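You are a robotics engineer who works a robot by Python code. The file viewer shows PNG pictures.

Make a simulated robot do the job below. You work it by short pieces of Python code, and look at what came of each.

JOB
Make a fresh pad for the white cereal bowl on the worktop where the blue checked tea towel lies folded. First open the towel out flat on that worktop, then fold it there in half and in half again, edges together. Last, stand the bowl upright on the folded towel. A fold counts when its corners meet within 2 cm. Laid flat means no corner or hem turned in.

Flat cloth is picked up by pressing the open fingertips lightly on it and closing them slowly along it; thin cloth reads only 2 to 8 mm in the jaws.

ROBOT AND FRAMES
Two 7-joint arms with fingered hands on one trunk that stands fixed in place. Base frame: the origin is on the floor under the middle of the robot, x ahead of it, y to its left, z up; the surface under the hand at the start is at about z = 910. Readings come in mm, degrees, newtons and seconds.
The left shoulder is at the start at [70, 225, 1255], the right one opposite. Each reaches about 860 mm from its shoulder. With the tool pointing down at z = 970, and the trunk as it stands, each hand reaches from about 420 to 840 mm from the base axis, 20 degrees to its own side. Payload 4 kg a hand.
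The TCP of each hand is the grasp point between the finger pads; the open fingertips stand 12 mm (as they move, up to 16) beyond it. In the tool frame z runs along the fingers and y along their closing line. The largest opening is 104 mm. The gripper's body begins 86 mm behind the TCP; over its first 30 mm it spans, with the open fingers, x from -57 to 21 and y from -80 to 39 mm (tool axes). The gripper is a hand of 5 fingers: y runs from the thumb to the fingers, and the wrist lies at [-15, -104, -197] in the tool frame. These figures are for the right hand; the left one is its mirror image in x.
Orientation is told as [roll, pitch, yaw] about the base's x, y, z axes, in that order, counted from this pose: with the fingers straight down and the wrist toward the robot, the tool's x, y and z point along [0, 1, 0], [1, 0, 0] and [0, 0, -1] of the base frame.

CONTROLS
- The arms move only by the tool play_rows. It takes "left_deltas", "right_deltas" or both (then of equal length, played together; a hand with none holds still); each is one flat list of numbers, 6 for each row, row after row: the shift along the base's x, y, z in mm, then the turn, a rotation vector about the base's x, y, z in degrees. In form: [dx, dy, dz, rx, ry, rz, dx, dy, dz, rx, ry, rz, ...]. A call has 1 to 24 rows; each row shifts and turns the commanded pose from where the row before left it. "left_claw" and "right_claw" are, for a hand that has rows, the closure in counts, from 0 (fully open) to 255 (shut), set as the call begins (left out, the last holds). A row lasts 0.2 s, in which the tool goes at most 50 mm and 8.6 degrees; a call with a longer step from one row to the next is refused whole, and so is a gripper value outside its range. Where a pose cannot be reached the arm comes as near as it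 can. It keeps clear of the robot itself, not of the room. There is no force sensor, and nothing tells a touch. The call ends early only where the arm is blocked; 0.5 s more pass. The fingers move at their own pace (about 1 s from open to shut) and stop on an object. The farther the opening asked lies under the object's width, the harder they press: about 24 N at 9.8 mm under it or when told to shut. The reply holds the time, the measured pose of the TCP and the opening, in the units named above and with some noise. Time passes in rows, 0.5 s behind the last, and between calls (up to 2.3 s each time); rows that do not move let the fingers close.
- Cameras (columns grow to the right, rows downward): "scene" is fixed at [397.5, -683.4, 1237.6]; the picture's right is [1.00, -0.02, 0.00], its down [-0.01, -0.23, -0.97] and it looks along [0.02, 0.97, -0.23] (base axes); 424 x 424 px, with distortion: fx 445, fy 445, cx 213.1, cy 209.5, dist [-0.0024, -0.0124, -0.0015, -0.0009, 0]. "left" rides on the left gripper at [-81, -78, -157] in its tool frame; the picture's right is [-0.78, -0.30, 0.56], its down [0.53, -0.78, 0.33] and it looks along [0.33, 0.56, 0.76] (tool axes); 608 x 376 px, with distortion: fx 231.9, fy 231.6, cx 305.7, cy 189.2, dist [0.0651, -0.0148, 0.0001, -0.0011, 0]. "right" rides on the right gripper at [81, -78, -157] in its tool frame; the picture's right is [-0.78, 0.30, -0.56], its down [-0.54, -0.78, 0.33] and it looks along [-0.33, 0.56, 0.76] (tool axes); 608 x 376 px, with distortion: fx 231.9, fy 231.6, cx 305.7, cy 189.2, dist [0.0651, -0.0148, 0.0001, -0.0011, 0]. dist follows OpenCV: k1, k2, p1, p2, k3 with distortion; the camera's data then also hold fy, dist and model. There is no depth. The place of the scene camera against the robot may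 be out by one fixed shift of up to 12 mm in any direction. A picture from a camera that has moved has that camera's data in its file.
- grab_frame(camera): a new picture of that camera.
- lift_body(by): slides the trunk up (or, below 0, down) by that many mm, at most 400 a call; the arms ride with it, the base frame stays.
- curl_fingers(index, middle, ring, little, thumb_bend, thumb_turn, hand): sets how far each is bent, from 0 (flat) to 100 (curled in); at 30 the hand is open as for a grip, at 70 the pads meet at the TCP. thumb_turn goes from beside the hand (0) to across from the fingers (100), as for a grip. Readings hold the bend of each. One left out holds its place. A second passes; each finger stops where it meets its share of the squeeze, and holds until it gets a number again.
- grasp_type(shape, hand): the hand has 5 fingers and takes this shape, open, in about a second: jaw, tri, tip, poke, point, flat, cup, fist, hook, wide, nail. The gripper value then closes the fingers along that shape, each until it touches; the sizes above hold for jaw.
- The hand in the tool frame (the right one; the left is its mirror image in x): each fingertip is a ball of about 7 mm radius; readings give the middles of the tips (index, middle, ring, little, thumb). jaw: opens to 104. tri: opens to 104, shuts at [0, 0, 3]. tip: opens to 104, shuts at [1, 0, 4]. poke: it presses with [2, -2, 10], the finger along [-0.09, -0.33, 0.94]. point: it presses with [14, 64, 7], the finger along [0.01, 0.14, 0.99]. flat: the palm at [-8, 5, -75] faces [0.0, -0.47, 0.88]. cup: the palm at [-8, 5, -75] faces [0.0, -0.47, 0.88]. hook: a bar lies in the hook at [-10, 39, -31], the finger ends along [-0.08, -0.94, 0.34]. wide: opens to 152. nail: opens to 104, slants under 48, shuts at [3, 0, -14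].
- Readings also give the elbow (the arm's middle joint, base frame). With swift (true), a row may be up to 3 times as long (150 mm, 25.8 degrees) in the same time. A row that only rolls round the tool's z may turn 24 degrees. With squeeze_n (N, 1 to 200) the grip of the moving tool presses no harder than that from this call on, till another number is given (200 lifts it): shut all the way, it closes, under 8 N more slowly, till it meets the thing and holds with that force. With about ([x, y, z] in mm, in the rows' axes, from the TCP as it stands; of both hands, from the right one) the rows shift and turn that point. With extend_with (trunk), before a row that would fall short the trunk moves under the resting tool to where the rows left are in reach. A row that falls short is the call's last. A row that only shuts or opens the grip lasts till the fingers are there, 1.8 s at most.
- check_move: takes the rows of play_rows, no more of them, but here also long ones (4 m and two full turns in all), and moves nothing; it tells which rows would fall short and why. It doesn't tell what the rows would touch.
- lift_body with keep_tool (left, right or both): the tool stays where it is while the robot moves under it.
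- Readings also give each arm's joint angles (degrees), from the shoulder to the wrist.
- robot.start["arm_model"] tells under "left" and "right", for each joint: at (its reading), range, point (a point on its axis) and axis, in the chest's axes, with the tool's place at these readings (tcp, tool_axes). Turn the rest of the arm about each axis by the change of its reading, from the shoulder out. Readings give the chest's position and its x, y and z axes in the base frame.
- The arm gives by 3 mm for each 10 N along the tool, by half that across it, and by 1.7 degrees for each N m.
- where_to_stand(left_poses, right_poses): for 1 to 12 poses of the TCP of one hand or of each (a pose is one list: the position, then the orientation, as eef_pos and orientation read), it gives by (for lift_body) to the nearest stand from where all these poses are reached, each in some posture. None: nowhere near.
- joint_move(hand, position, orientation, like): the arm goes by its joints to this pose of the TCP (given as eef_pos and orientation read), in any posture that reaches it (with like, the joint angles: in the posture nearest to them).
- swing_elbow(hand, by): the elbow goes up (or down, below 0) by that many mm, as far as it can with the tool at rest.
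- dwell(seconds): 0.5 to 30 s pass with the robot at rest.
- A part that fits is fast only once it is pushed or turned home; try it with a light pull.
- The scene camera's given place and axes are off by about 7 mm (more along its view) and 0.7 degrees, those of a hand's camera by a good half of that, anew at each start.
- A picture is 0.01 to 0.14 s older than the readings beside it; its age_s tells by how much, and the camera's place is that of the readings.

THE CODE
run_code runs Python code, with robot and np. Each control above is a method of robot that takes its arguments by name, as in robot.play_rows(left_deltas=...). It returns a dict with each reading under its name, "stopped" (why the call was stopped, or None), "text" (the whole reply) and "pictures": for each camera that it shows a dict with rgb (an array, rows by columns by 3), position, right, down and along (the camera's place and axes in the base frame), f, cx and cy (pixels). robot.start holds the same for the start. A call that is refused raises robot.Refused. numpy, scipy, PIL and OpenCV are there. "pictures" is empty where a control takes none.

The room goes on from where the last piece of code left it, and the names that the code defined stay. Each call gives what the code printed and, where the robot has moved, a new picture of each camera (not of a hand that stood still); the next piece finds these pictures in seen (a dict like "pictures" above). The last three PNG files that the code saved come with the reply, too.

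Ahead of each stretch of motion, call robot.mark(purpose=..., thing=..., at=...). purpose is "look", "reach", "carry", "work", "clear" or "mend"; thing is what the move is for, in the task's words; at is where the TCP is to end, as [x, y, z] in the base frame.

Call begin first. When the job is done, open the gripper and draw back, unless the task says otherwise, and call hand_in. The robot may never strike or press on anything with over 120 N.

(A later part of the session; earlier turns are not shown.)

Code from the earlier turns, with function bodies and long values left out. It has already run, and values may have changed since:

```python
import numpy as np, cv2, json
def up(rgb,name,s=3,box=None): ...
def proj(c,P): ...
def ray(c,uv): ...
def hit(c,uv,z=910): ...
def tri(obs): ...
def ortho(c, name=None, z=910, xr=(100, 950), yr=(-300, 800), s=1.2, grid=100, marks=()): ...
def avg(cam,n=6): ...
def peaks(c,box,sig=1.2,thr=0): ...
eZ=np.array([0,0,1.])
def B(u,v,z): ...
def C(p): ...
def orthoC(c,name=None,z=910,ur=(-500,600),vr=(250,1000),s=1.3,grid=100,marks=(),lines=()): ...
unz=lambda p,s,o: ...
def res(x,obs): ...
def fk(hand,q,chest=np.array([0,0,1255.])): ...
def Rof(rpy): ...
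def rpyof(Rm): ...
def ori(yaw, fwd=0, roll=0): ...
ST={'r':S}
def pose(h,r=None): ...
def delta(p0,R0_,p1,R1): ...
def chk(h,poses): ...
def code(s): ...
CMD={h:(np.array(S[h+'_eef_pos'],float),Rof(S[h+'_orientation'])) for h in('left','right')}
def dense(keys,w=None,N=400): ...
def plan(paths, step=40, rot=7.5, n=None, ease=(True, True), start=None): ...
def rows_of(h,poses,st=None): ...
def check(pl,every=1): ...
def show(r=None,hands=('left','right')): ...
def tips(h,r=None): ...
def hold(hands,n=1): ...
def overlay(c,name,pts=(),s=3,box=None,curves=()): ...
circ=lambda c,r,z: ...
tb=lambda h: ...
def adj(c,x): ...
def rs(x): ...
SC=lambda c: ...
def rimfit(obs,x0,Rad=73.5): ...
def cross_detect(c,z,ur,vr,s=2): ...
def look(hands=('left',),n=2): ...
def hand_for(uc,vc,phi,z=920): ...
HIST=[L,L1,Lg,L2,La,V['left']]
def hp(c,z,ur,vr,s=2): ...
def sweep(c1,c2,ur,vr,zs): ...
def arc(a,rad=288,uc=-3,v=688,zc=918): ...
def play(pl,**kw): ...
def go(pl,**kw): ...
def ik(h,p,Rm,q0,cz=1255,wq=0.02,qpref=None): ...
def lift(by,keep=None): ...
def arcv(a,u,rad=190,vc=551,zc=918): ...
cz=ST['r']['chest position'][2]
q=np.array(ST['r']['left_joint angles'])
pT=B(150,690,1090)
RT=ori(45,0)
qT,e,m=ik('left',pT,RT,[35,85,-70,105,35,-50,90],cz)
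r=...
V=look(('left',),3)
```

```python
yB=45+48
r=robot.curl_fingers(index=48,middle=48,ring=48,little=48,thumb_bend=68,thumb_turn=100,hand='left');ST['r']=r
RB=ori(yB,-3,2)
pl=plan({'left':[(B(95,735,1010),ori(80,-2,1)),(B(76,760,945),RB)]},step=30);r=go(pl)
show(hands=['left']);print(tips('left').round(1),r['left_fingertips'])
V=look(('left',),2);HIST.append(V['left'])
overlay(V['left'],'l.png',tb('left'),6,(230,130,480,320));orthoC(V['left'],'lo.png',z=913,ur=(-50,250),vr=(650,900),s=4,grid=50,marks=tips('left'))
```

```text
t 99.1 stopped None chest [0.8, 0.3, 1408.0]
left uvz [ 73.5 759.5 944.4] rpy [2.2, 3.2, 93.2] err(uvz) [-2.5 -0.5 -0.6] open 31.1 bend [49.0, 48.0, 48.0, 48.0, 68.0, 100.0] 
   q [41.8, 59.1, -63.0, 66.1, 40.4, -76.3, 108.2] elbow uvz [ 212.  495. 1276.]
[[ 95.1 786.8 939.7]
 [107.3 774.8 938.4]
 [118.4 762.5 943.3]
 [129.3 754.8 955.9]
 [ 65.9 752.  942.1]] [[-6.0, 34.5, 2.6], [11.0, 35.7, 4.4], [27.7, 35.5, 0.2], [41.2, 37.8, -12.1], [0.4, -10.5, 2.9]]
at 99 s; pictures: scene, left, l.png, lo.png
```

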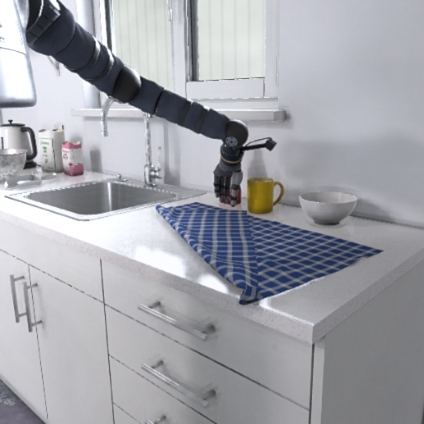

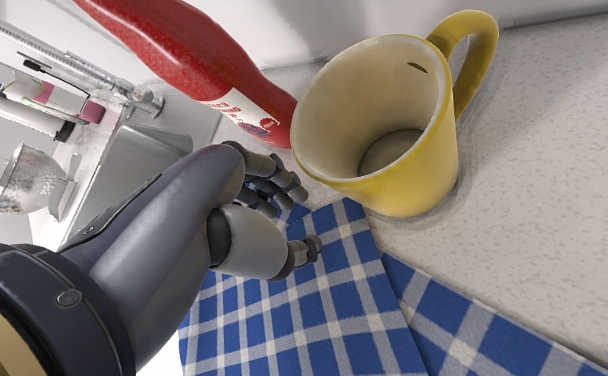

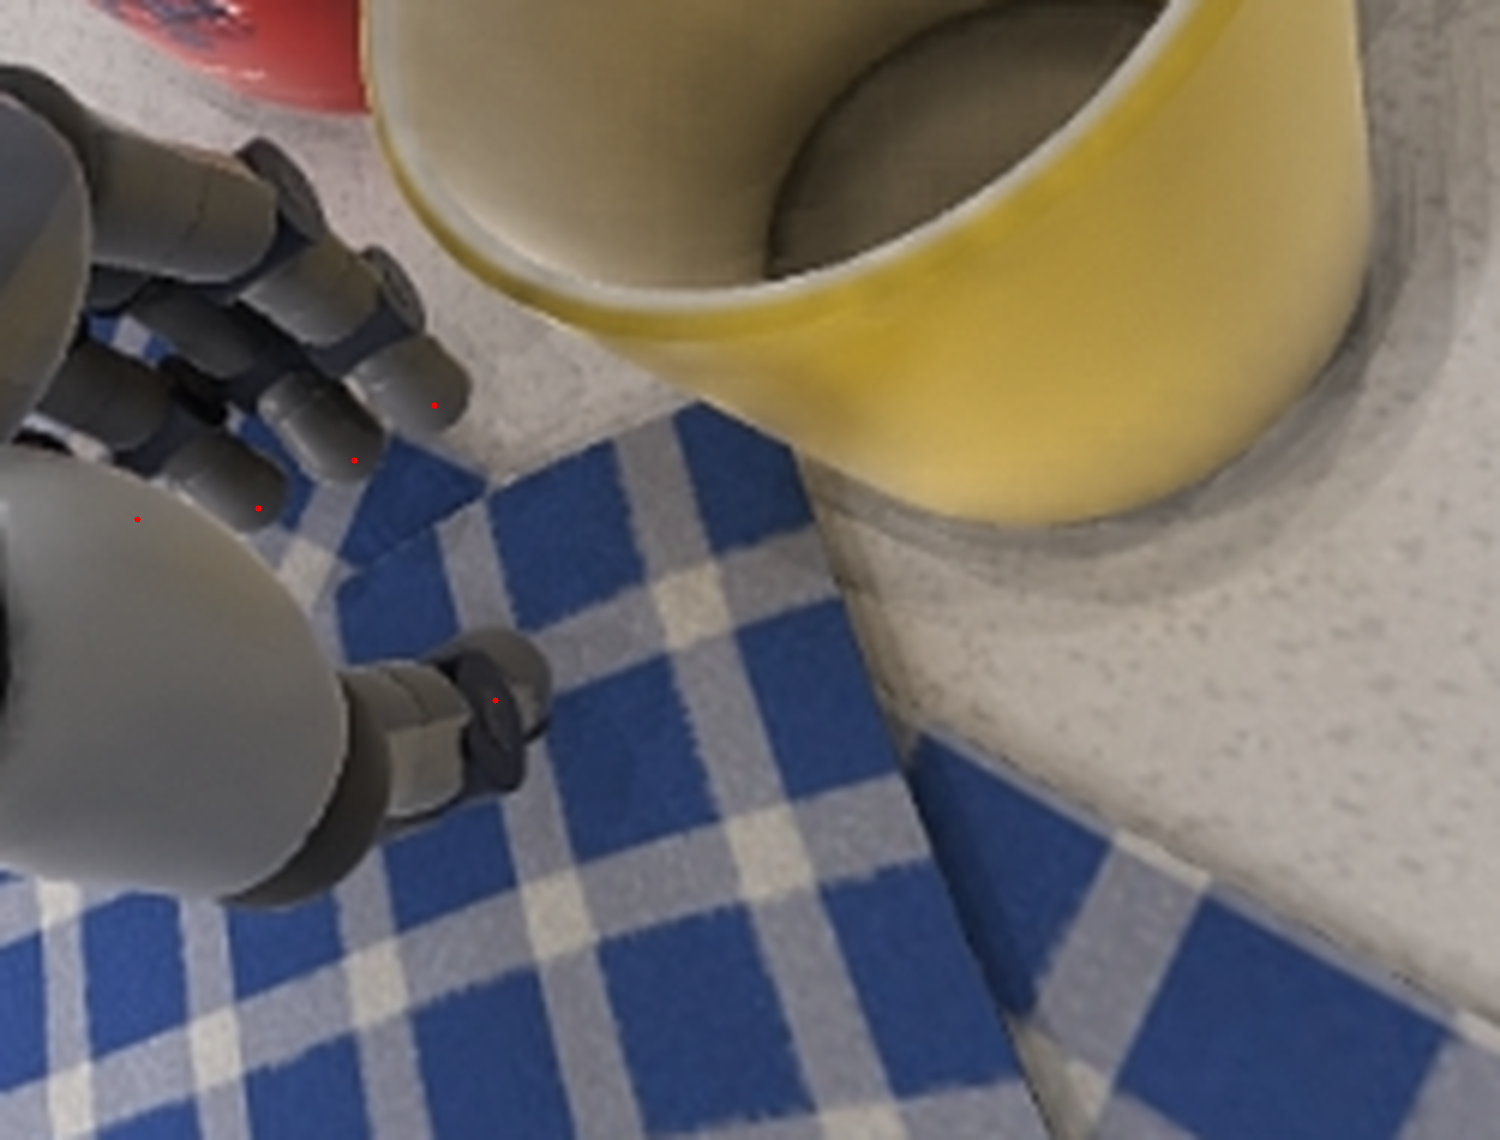

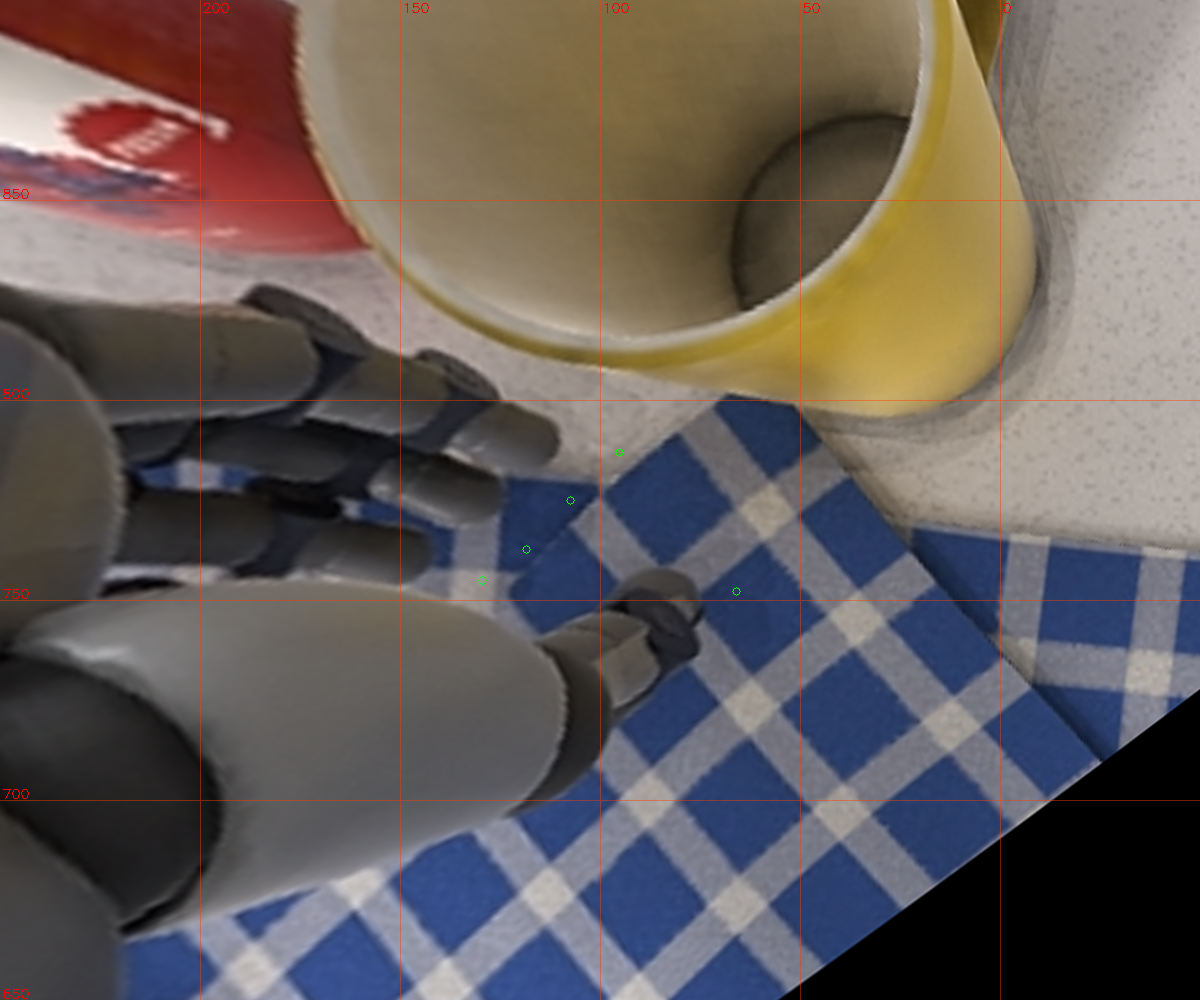

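```python
r=robot.curl_fingers(index=40,middle=40,ring=40,little=40,hand='left');ST['r']=r
hB=np.array([np.cos(np.radians(yB)),np.sin(np.radians(yB)),0])
RB=ori(yB,-1.5,1)
pB=B(76,760,924.3)-hB*4.5
pl=plan({'left':[(pB,RB)]},step=9);r=go(pl)
show(hands=['left']);print(tips('left').round(1),r['left_fingertips'])
V=look(('left',),2);HIST.append(V['left'])
overlay(V['left'],'l.png',tb('left'),8,(240,140,420,290))
```

```text
t 101.3 stopped None chest [0.8, 0.3, 1408.0]
left uvz [ 72.4 757.9 923.5] rpy [1.2, 1.6, 93.1] err(uvz) [-0.2  0.9 -0.8] open 41.6 bend [41.0, 40.0, 40.0, 41.0, 68.0, 100.0] 
   q [40.2, 57.3, -63.7, 64.7, 37.6, -74.3, 111.0] elbow uvz [ 205.  490. 1264.]
[[102.4 792.6 918.5]
 [114.1 780.8 918.6]
 [124.9 768.3 921.9]
 [134.8 757.4 937. ]
 [ 64.8 750.5 920.9]] [[-5.9, 45.6, 3.6], [10.7, 46.4, 3.8], [27.3, 46.1, 0.9], [42.3, 45.7, -13.9], [0.4, -10.5, 2.9]]
at 101 s; pictures: scene, left, l.png
```

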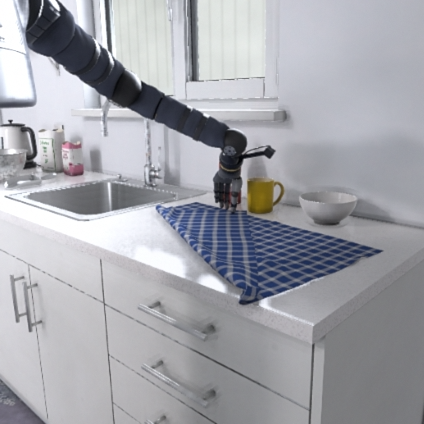

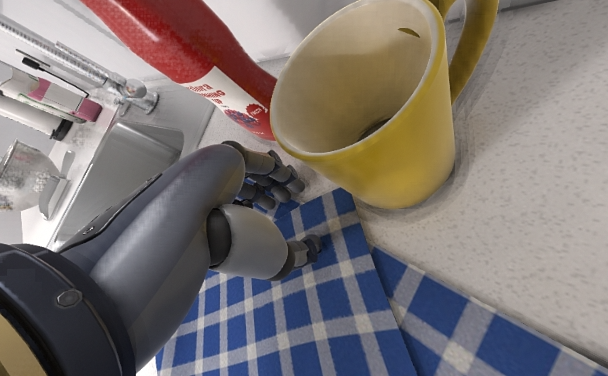

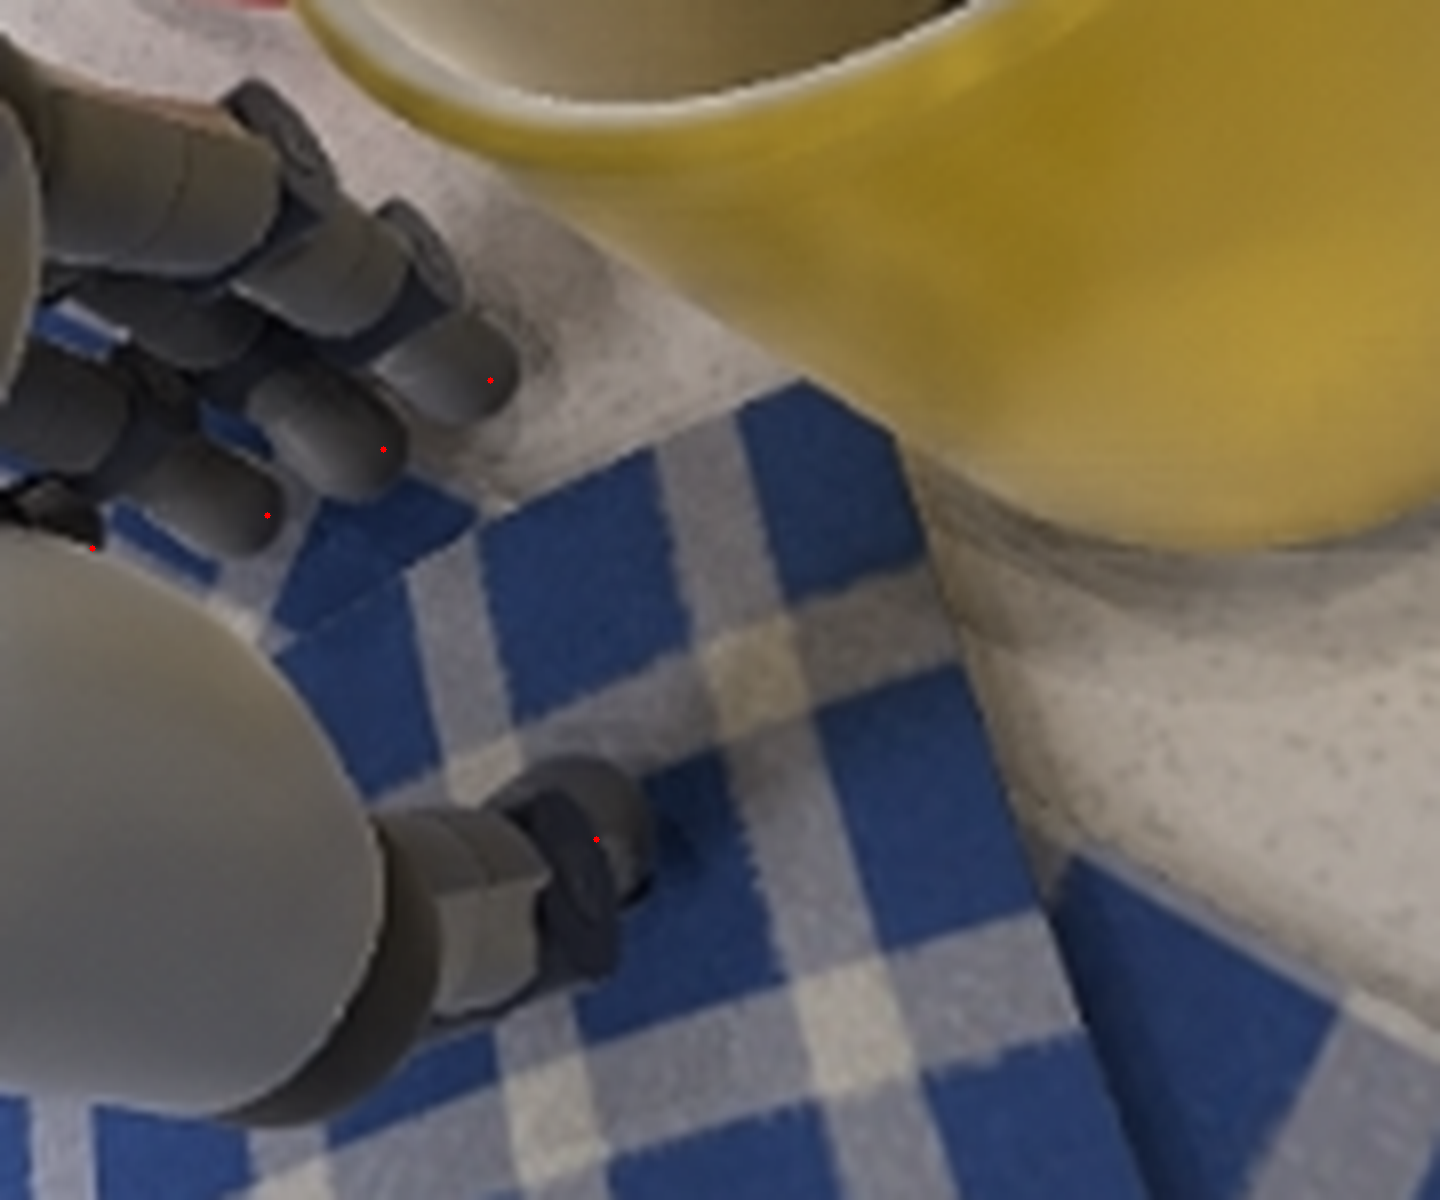

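```python
r=play({'left':[(pB-eZ*1.5,RB)]});show(hands=['left']);print(tips('left').round(1))
r=robot.curl_fingers(index=54,middle=54,ring=54,little=54,hand='left');ST['r']=r
show(hands=['left']);print(tips('left').round(1),r['left_fingertips'])
V=look(('left',),2);HIST.append(V['left'])
overlay(V['left'],'l.png',tb('left'),8,(240,140,420,290))
```

```text
t 101.8 stopped None chest [0.7, 0.1, 1408.0]
left uvz [ 72.4 758.  923. ] rpy [1.2, 1.7, 93.2] err(uvz) [-0.2  1.   0.2] open 41.6 bend [41.0, 40.0, 40.0, 41.0, 68.0, 100.0] 
   q [40.2, 57.1, -63.6, 64.4, 37.5, -74.3, 111.0] elbow uvz [ 204.  492. 1268.]
[[102.4 792.7 917.9]
 [114.1 780.8 918. ]
 [125.  768.4 921.3]
 [135.6 757.3 936.3]
 [ 64.8 750.6 920.4]]
t 102.6 stopped None chest [0.8, 0.1, 1408.0]
left uvz [ 71.6 757.7 923.8] rpy [1.3, 1.7, 93.2] err(uvz) [-1.   0.7  1. ] open 24.7 bend [54.0, 54.0, 53.0, 42.0, 68.0, 100.0] 
   q [40.2, 57.1, -63.7, 64.4, 37.6, -74.2, 111.0] elbow uvz [ 204.  492. 1268.]
[[ 88.8 780.9 918.8]
 [100.  767.6 919.2]
 [111.4 755.8 923.1]
 [134.4 752.9 936.7]
 [ 64.1 750.3 921.2]] [[-6.0, 28.4, 4.0], [11.4, 27.9, 4.0], [27.9, 28.4, 0.5], [45.7, 43.2, -13.2], [0.4, -10.5, 2.9]]
at 103 s; pictures: scene, left, l.png
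```

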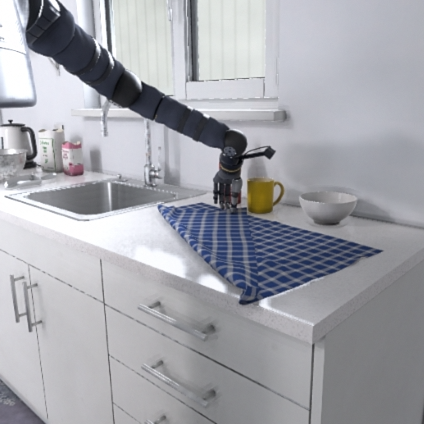

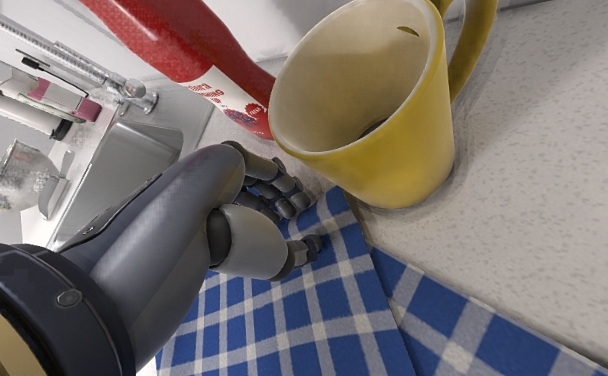

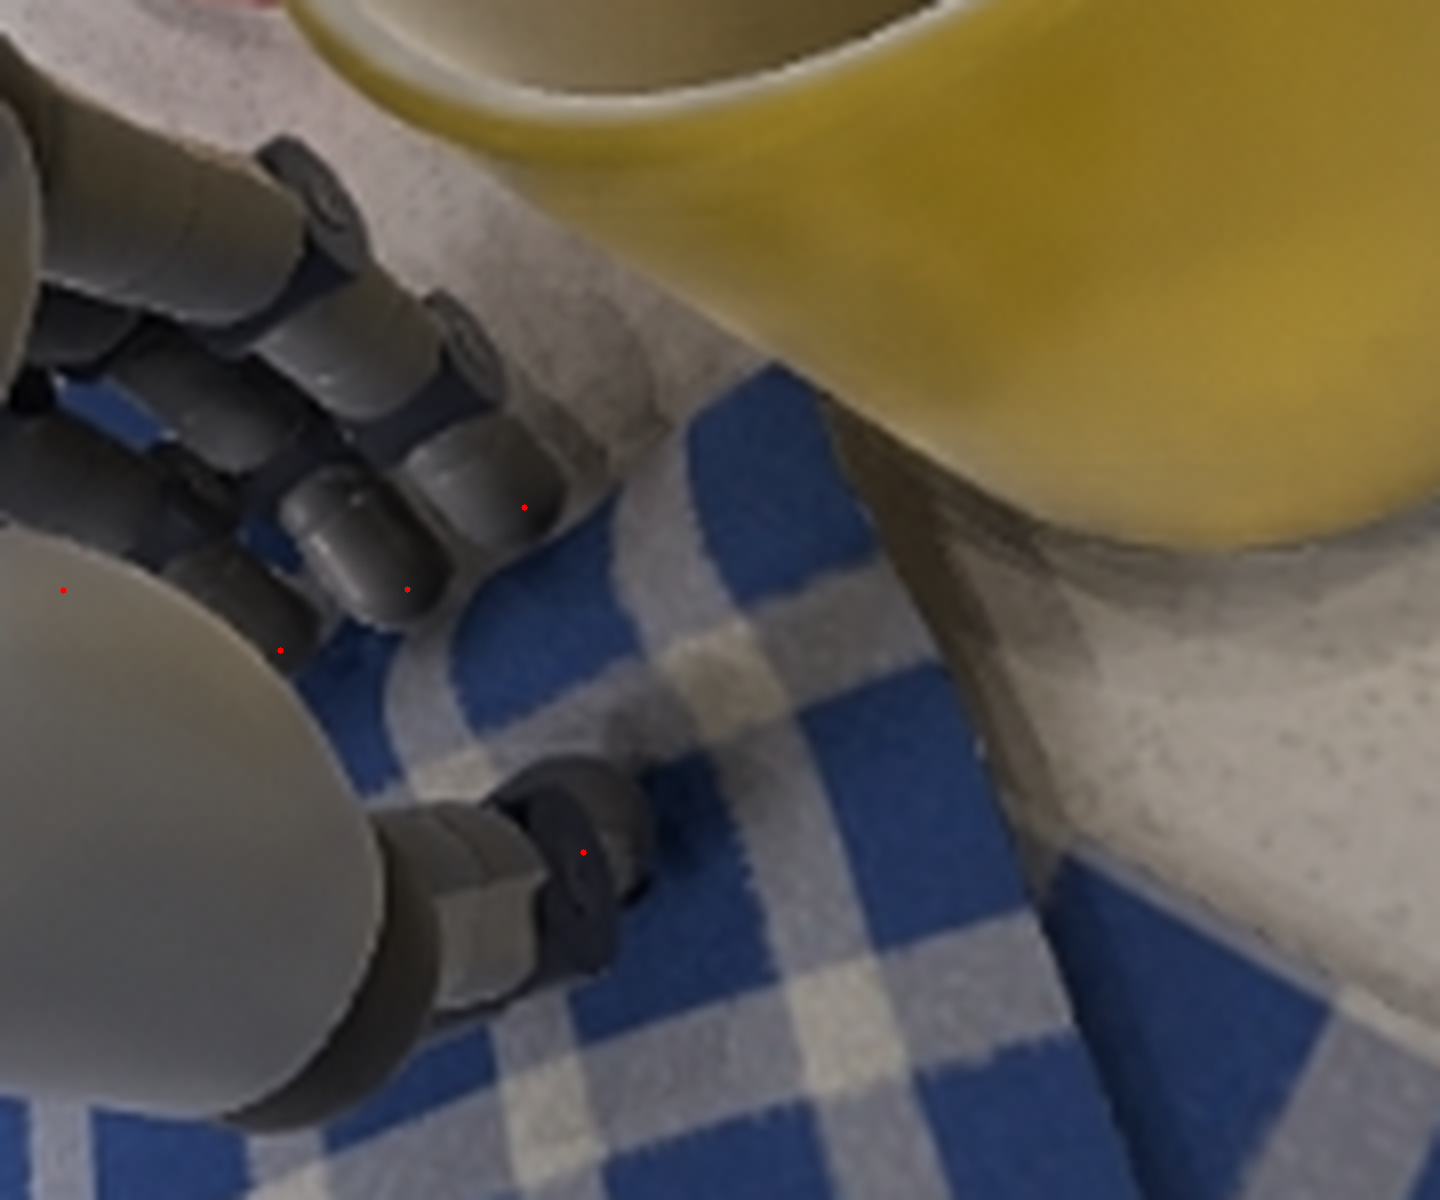

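```python
RB=ori(yB,2,1);pB2=pB-eZ*0.3
r=play({'left':[(pB2,RB)]});show(hands=['left']);print(tips('left').round(1))
V=look(('left',),2);overlay(V['left'],'l0.png',tb('left'),8,(240,140,420,290))
r=robot.curl_fingers(index=62,middle=62,ring=62,hand='left');ST['r']=r
show(hands=['left']);print(tips('left').round(1),r['left_fingertips'])
V=look(('left',),2);HIST.append(V['left'])
overlay(V['left'],'l.png',tb('left'),8,(240,140,420,290));up(V['scene']['rgb'],'s.png',10,(150,160,290,240))
```

```text
t 103.3 stopped None chest [1.1, 0.1, 1408.0]
left uvz [ 71.6 757.9 923.9] rpy [0.9, -1.8, 93.2] err(uvz) [-1.   1.  -0.1] open 24.0 bend [54.0, 54.0, 53.0, 42.0, 68.0, 100.0] 
   q [40.2, 56.5, -64.7, 65.6, 33.8, -76.2, 114.1] elbow uvz [ 200.  491. 1262.]
[[ 88.9 781.4 920.7]
 [100.1 768.1 921. ]
 [111.4 756.1 924.7]
 [133.8 752.5 939.2]
 [ 64.2 750.7 920.7]]
t 104.2 stopped None chest [0.9, 0.3, 1408.0]
left uvz [ 71.8 758.1 923.9] rpy [0.9, -1.8, 93.2] err(uvz) [-0.9  1.1 -0.1] open 14.1 bend [62.0, 62.0, 62.0, 42.0, 68.0, 100.0] 
   q [40.2, 56.5, -64.7, 65.6, 33.8, -76.2, 114.0] elbow uvz [ 200.  491. 1262.]
[[ 81.3 774.  919.9]
 [ 92.  761.4 921.5]
 [104.3 749.1 924.5]
 [134.  752.7 939.2]
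 [ 64.  751.8 920.9]] [[-5.6, 17.6, 4.5], [11.0, 17.2, 3.1], [28.4, 18.3, 0.4], [45.7, 43.2, -13.2], [-0.5, -10.1, 2.7]]
at 104 s; pictures: scene, left, l0.png, l.png, s.png
```

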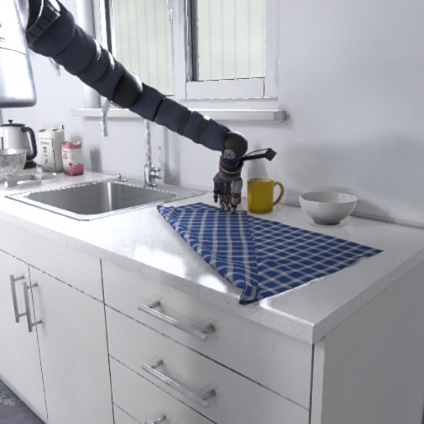

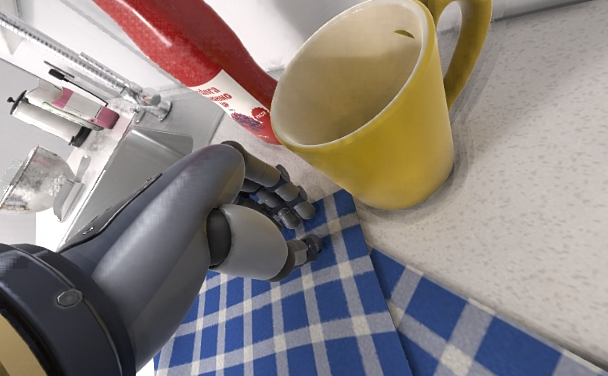

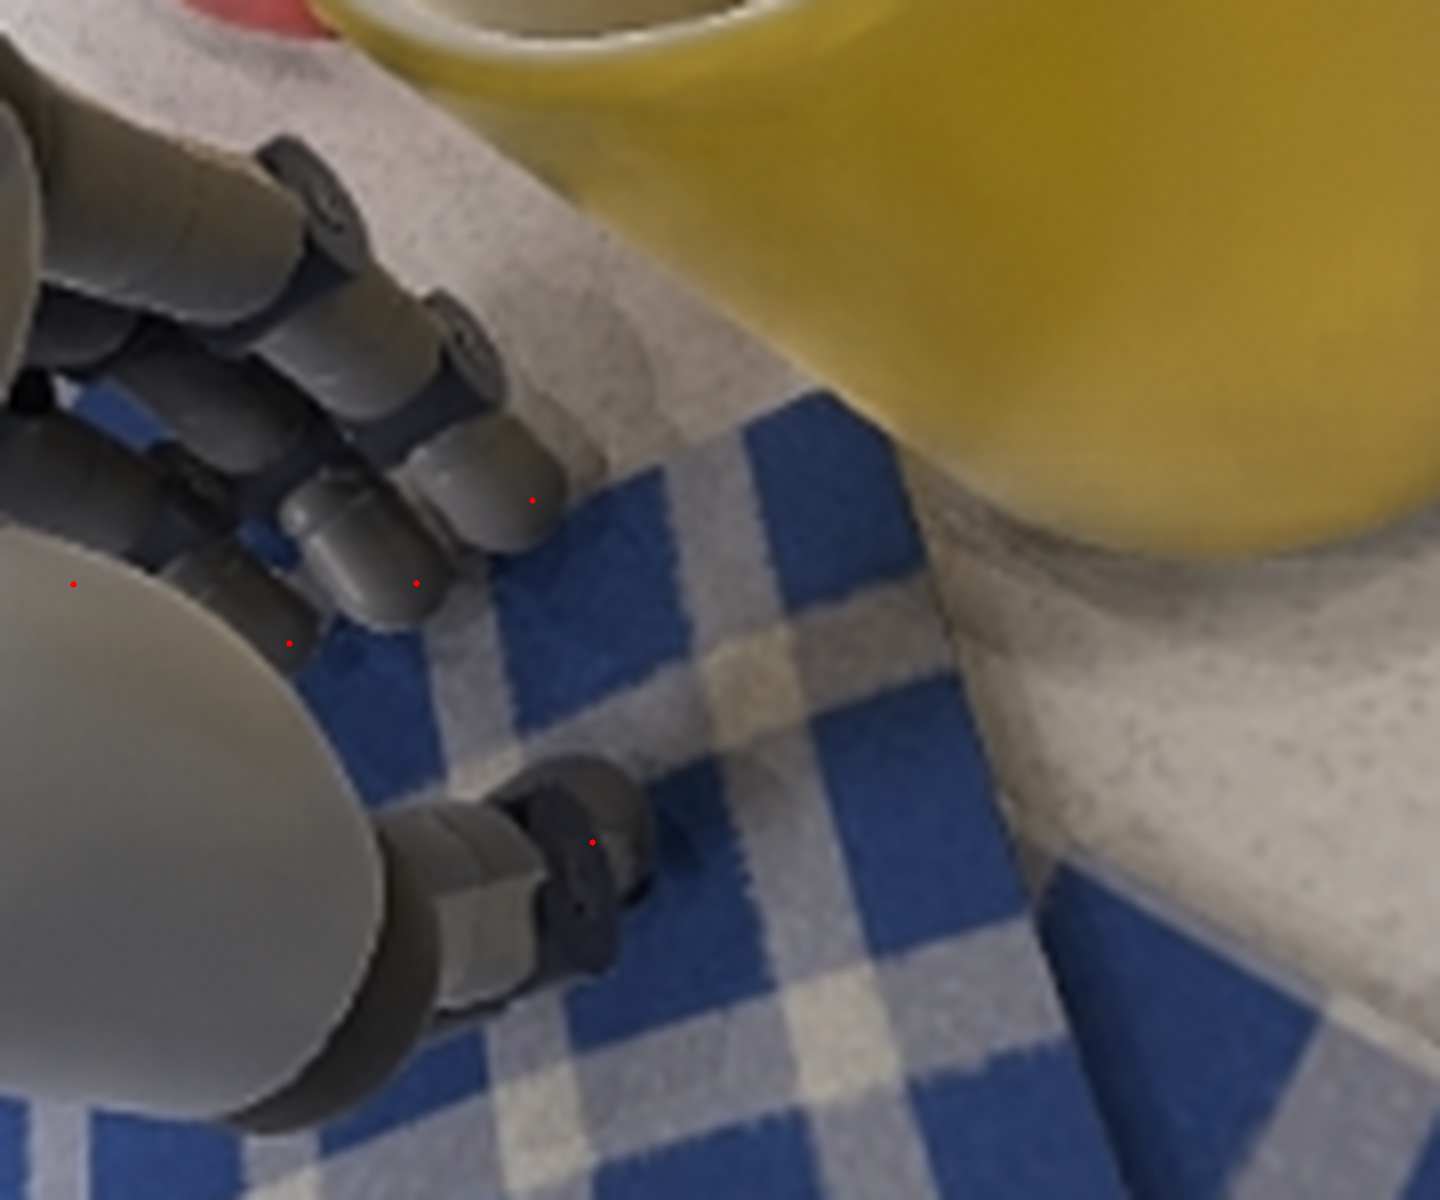

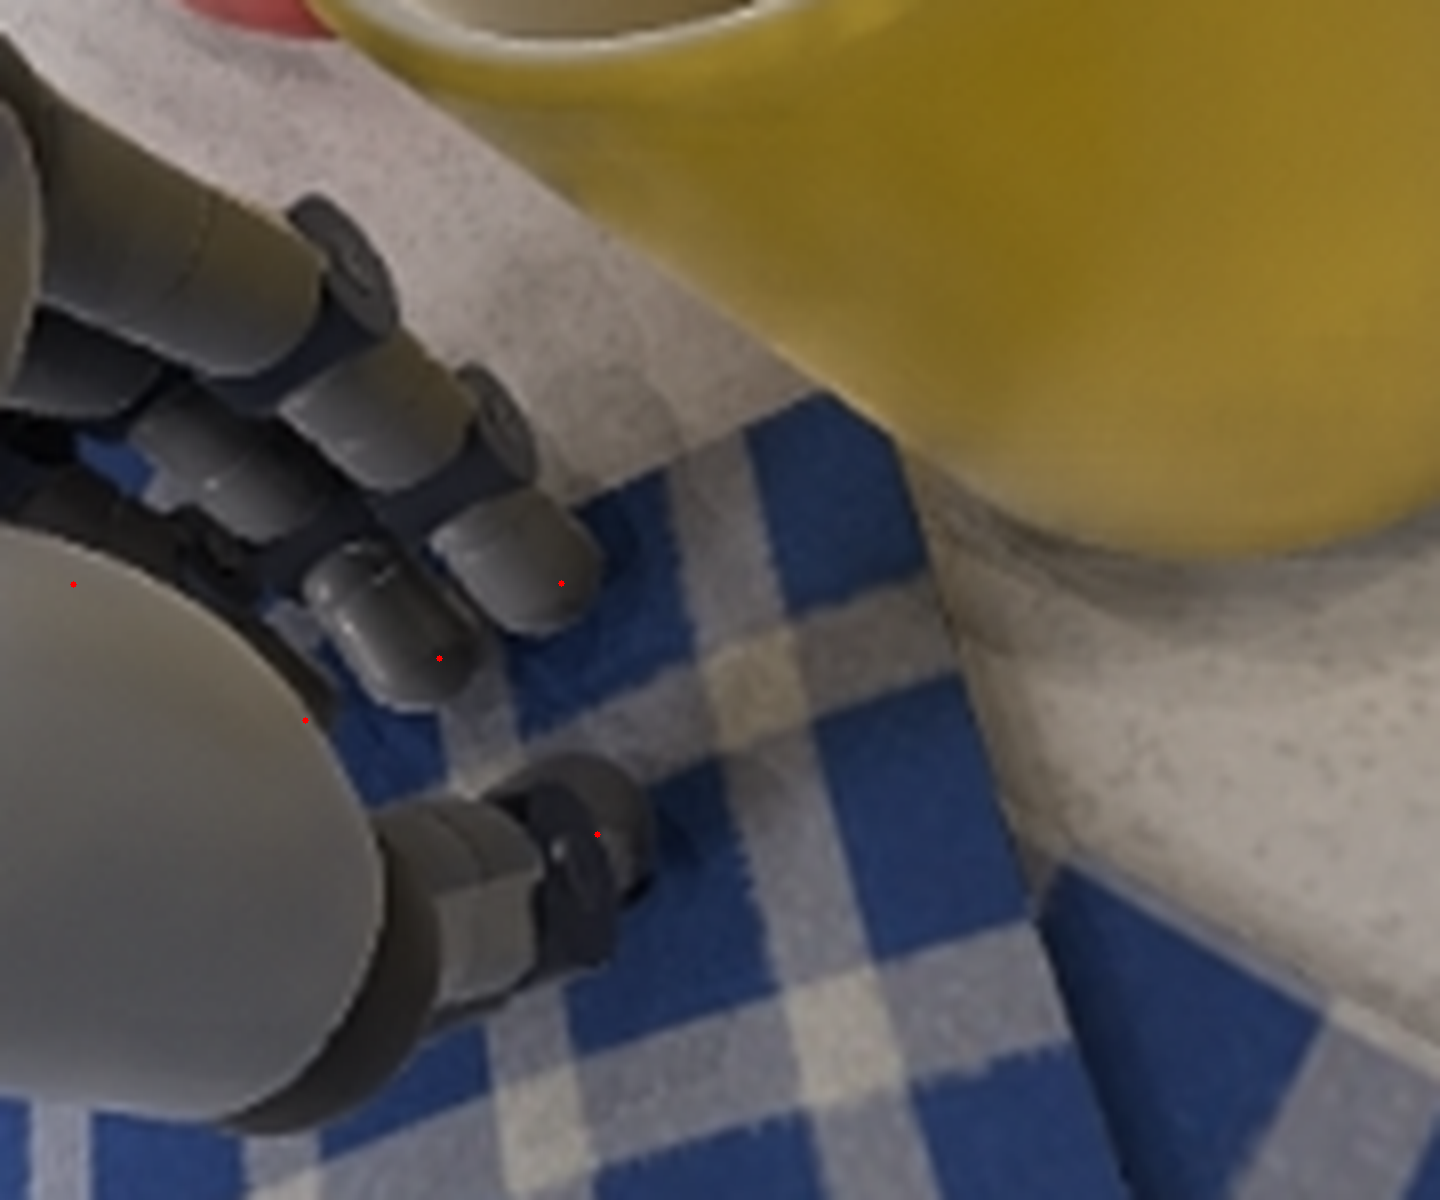

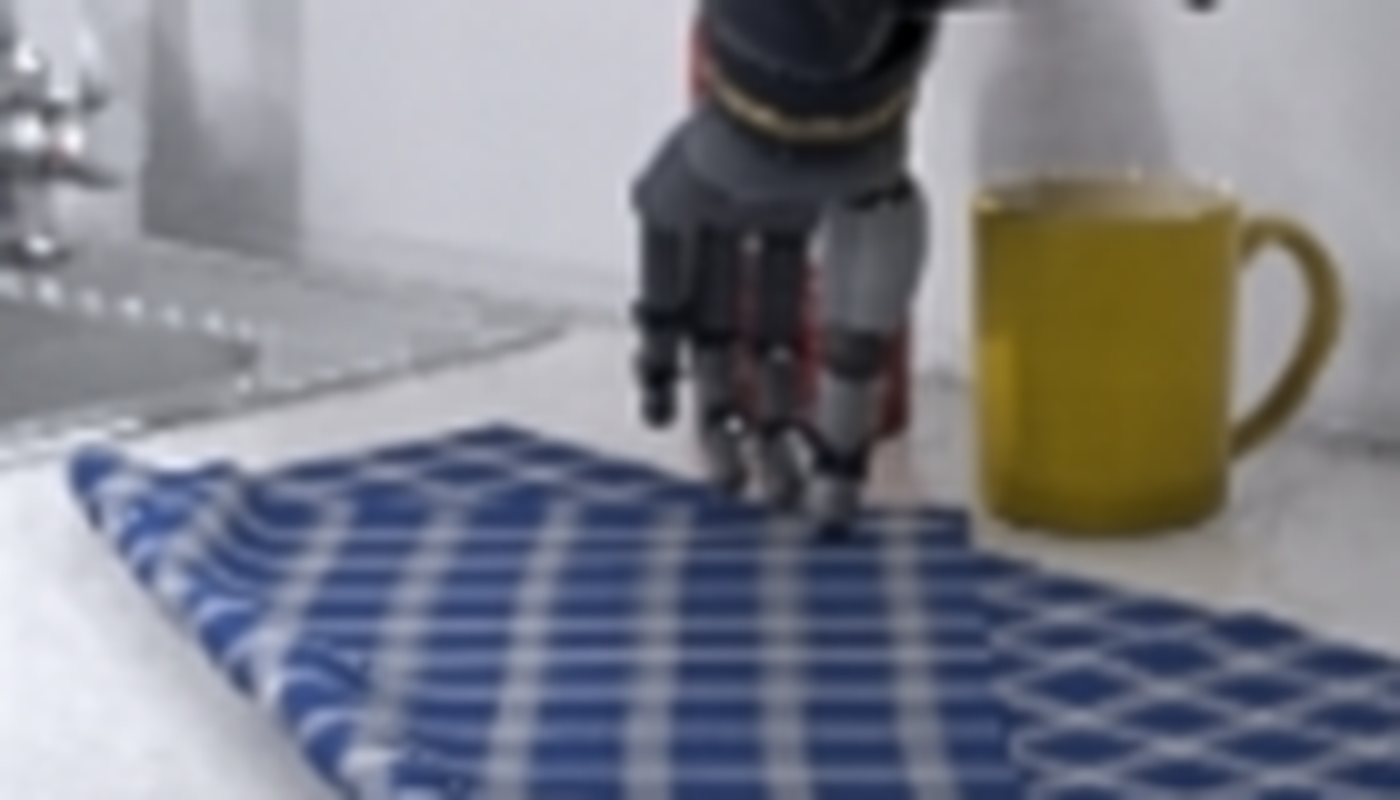

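```python
robot.mark(purpose='mend',thing='tea towel, slide its corner away from the mug',at=[float(x) for x in pB+B(54,-8,-2)])
Rp=ori(yB,-2.5,0.5);pp=pB.copy();pp[2]=921.3
pl=plan({'left':[(pp+B(1,0,0),Rp),(pp+B(54,-8,0),ori(yB+3,-2.5,0.5))]},step=10)
r=go(pl);show(hands=['left']);print(tips('left').round(1))
V=look(('left',),2);HIST.append(V['left'])
orthoC(V['left'],'lo.png',z=913,ur=(-50,250),vr=(650,900),s=4,grid=50,marks=tips('left'));up(V['scene']['rgb'],'s.png',5,(100,150,400,330))
```

```text
t 106.1 stopped None chest [-0.4, -1.1, 1408.0]
left uvz [126.  749.4 923.4] rpy [0.4, 2.3, 95.7] err(uvz) [-0.6  0.4  2.1] open 11.6 bend [64.0, 63.0, 62.0, 42.0, 68.0, 100.0] 
   q [34.3, 64.1, -61.7, 69.0, 40.3, -70.7, 113.6] elbow uvz [ 246.  480. 1279.]
[[134.1 763.4 919. ]
 [144.8 750.9 919.4]
 [158.1 739.  922.5]
 [188.7 741.8 935.2]
 [117.8 743.3 921.1]]
at 106 s; pictures: scene, left, lo.png, s.png
```

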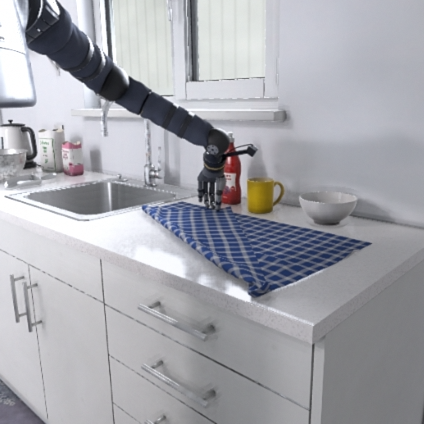

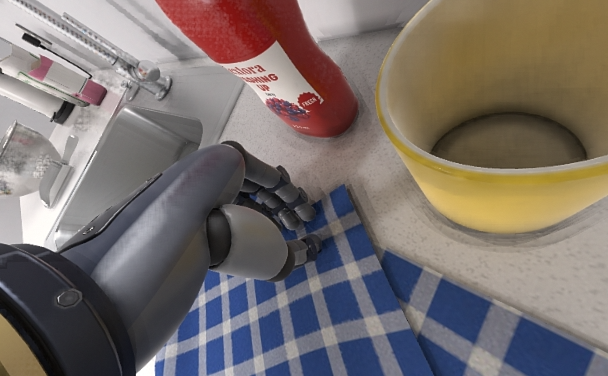

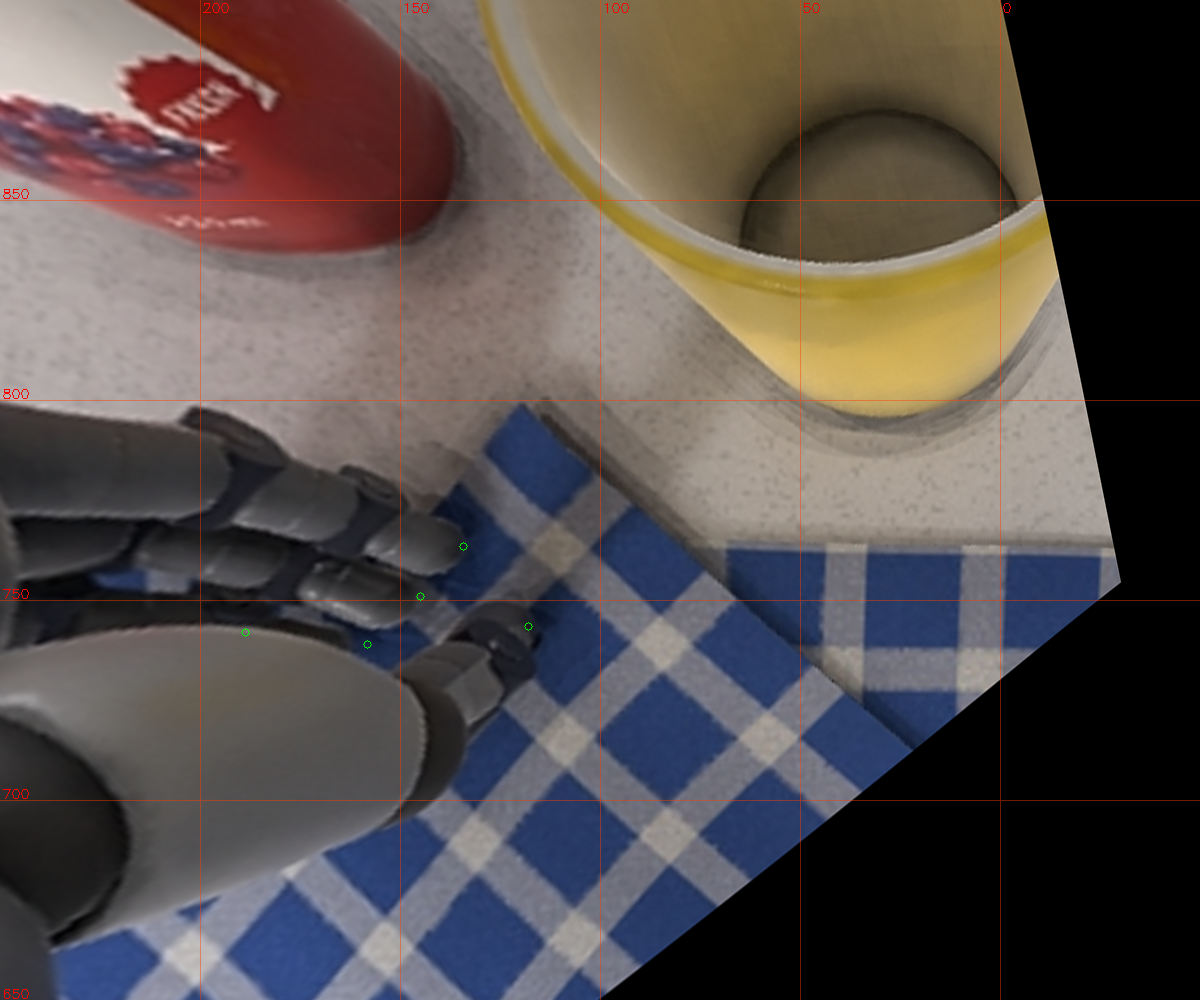

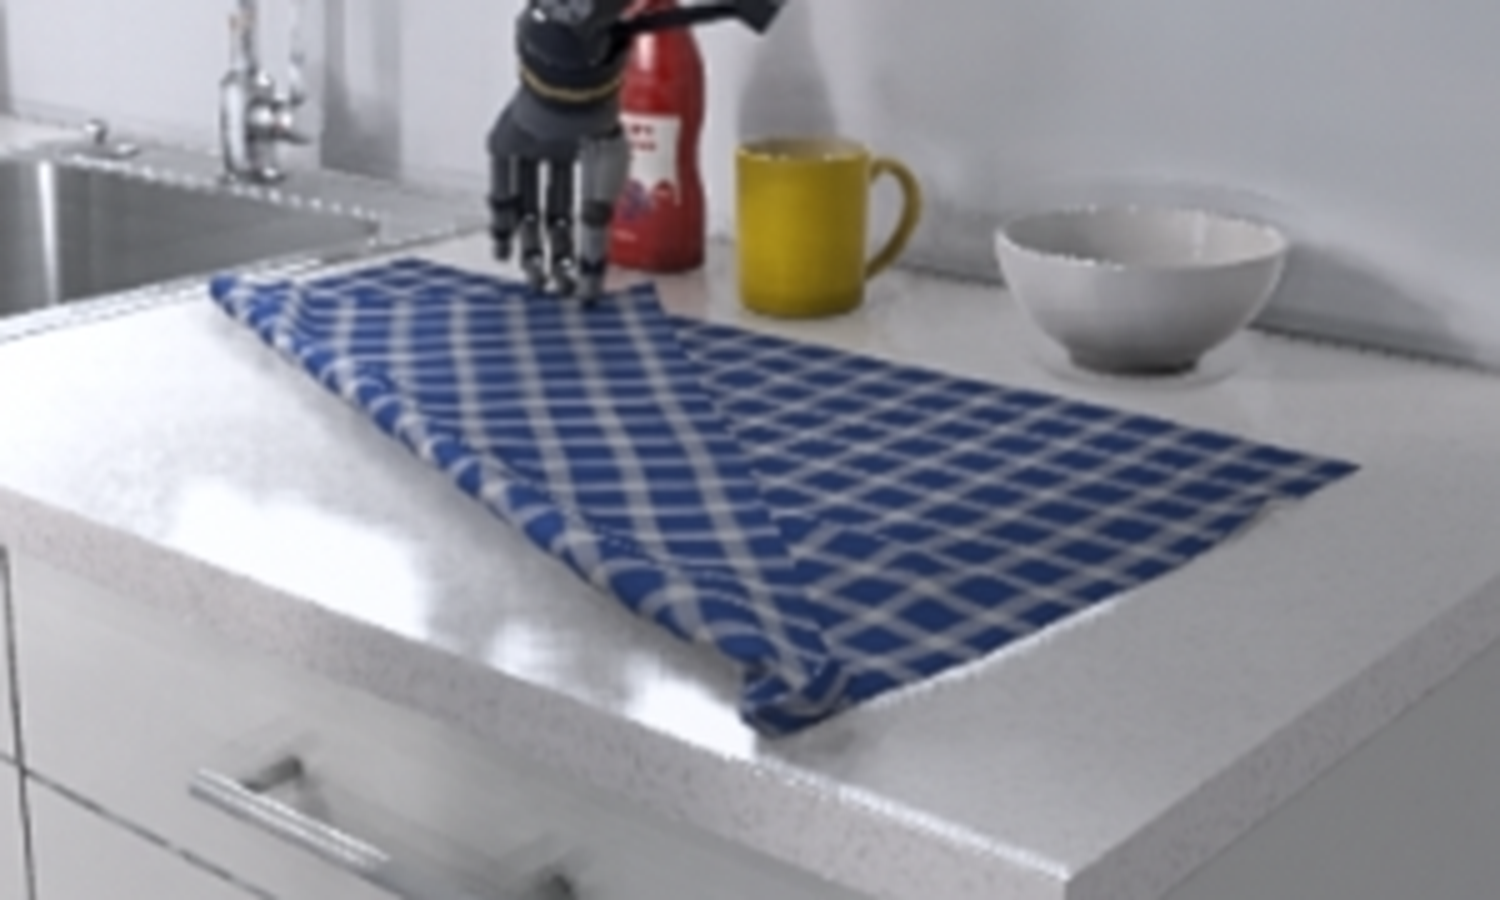

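```python
robot.mark(purpose='reach',thing='tea towel, upper layer at its far left corner',at=[float(x) for x in B(106,762,923)])
RB=ori(93,-0.7,8)
pl=plan({'left':[(CMD['left'][0]+B(-2,1,11),ori(95,-2,2)),(B(106.5,761.5,938),RB)]},step=14);r=go(pl)
r=robot.curl_fingers(index=43,middle=43,ring=43,little=43,hand='left');ST['r']=r
pl=plan({'left':[(B(106.5,761.5,922.2),RB)]},step=8);r=go(pl)
show(hands=['left']);print(tips('left').round(1),r['left_fingertips'])
V=look(('left',),2);HIST.append(V['left'])
overlay(V['left'],'l.png',tb('left'),8,(240,140,420,290));orthoC(V['left'],'lo.png',z=913,ur=(-50,250),vr=(650,900),s=4,grid=50,marks=tips('left'))
```

```text
t 109.7 stopped None chest [-0.1, 0.4, 1407.8]
left uvz [106.6 762.7 923.8] rpy [7.9, 0.7, 93.4] err(uvz) [0.1 1.2 1.6] open 38.0 bend [43.0, 43.0, 43.0, 43.0, 69.0, 100.0] 
   q [42.0, 56.4, -65.1, 58.1, 39.7, -76.0, 103.4] elbow uvz [ 201.  493. 1269.]
[[134.2 794.7 918.9]
 [144.9 781.9 920.8]
 [156.5 771.2 926.9]
 [166.2 762.4 942.1]
 [ 99.7 755.6 921.1]] [[-6.2, 41.9, 3.6], [10.6, 41.4, 4.0], [27.0, 42.9, 0.1], [42.0, 44.1, -13.2], [0.3, -9.8, 2.9]]
at 110 s; pictures: scene, left, l.png, lo.png
```

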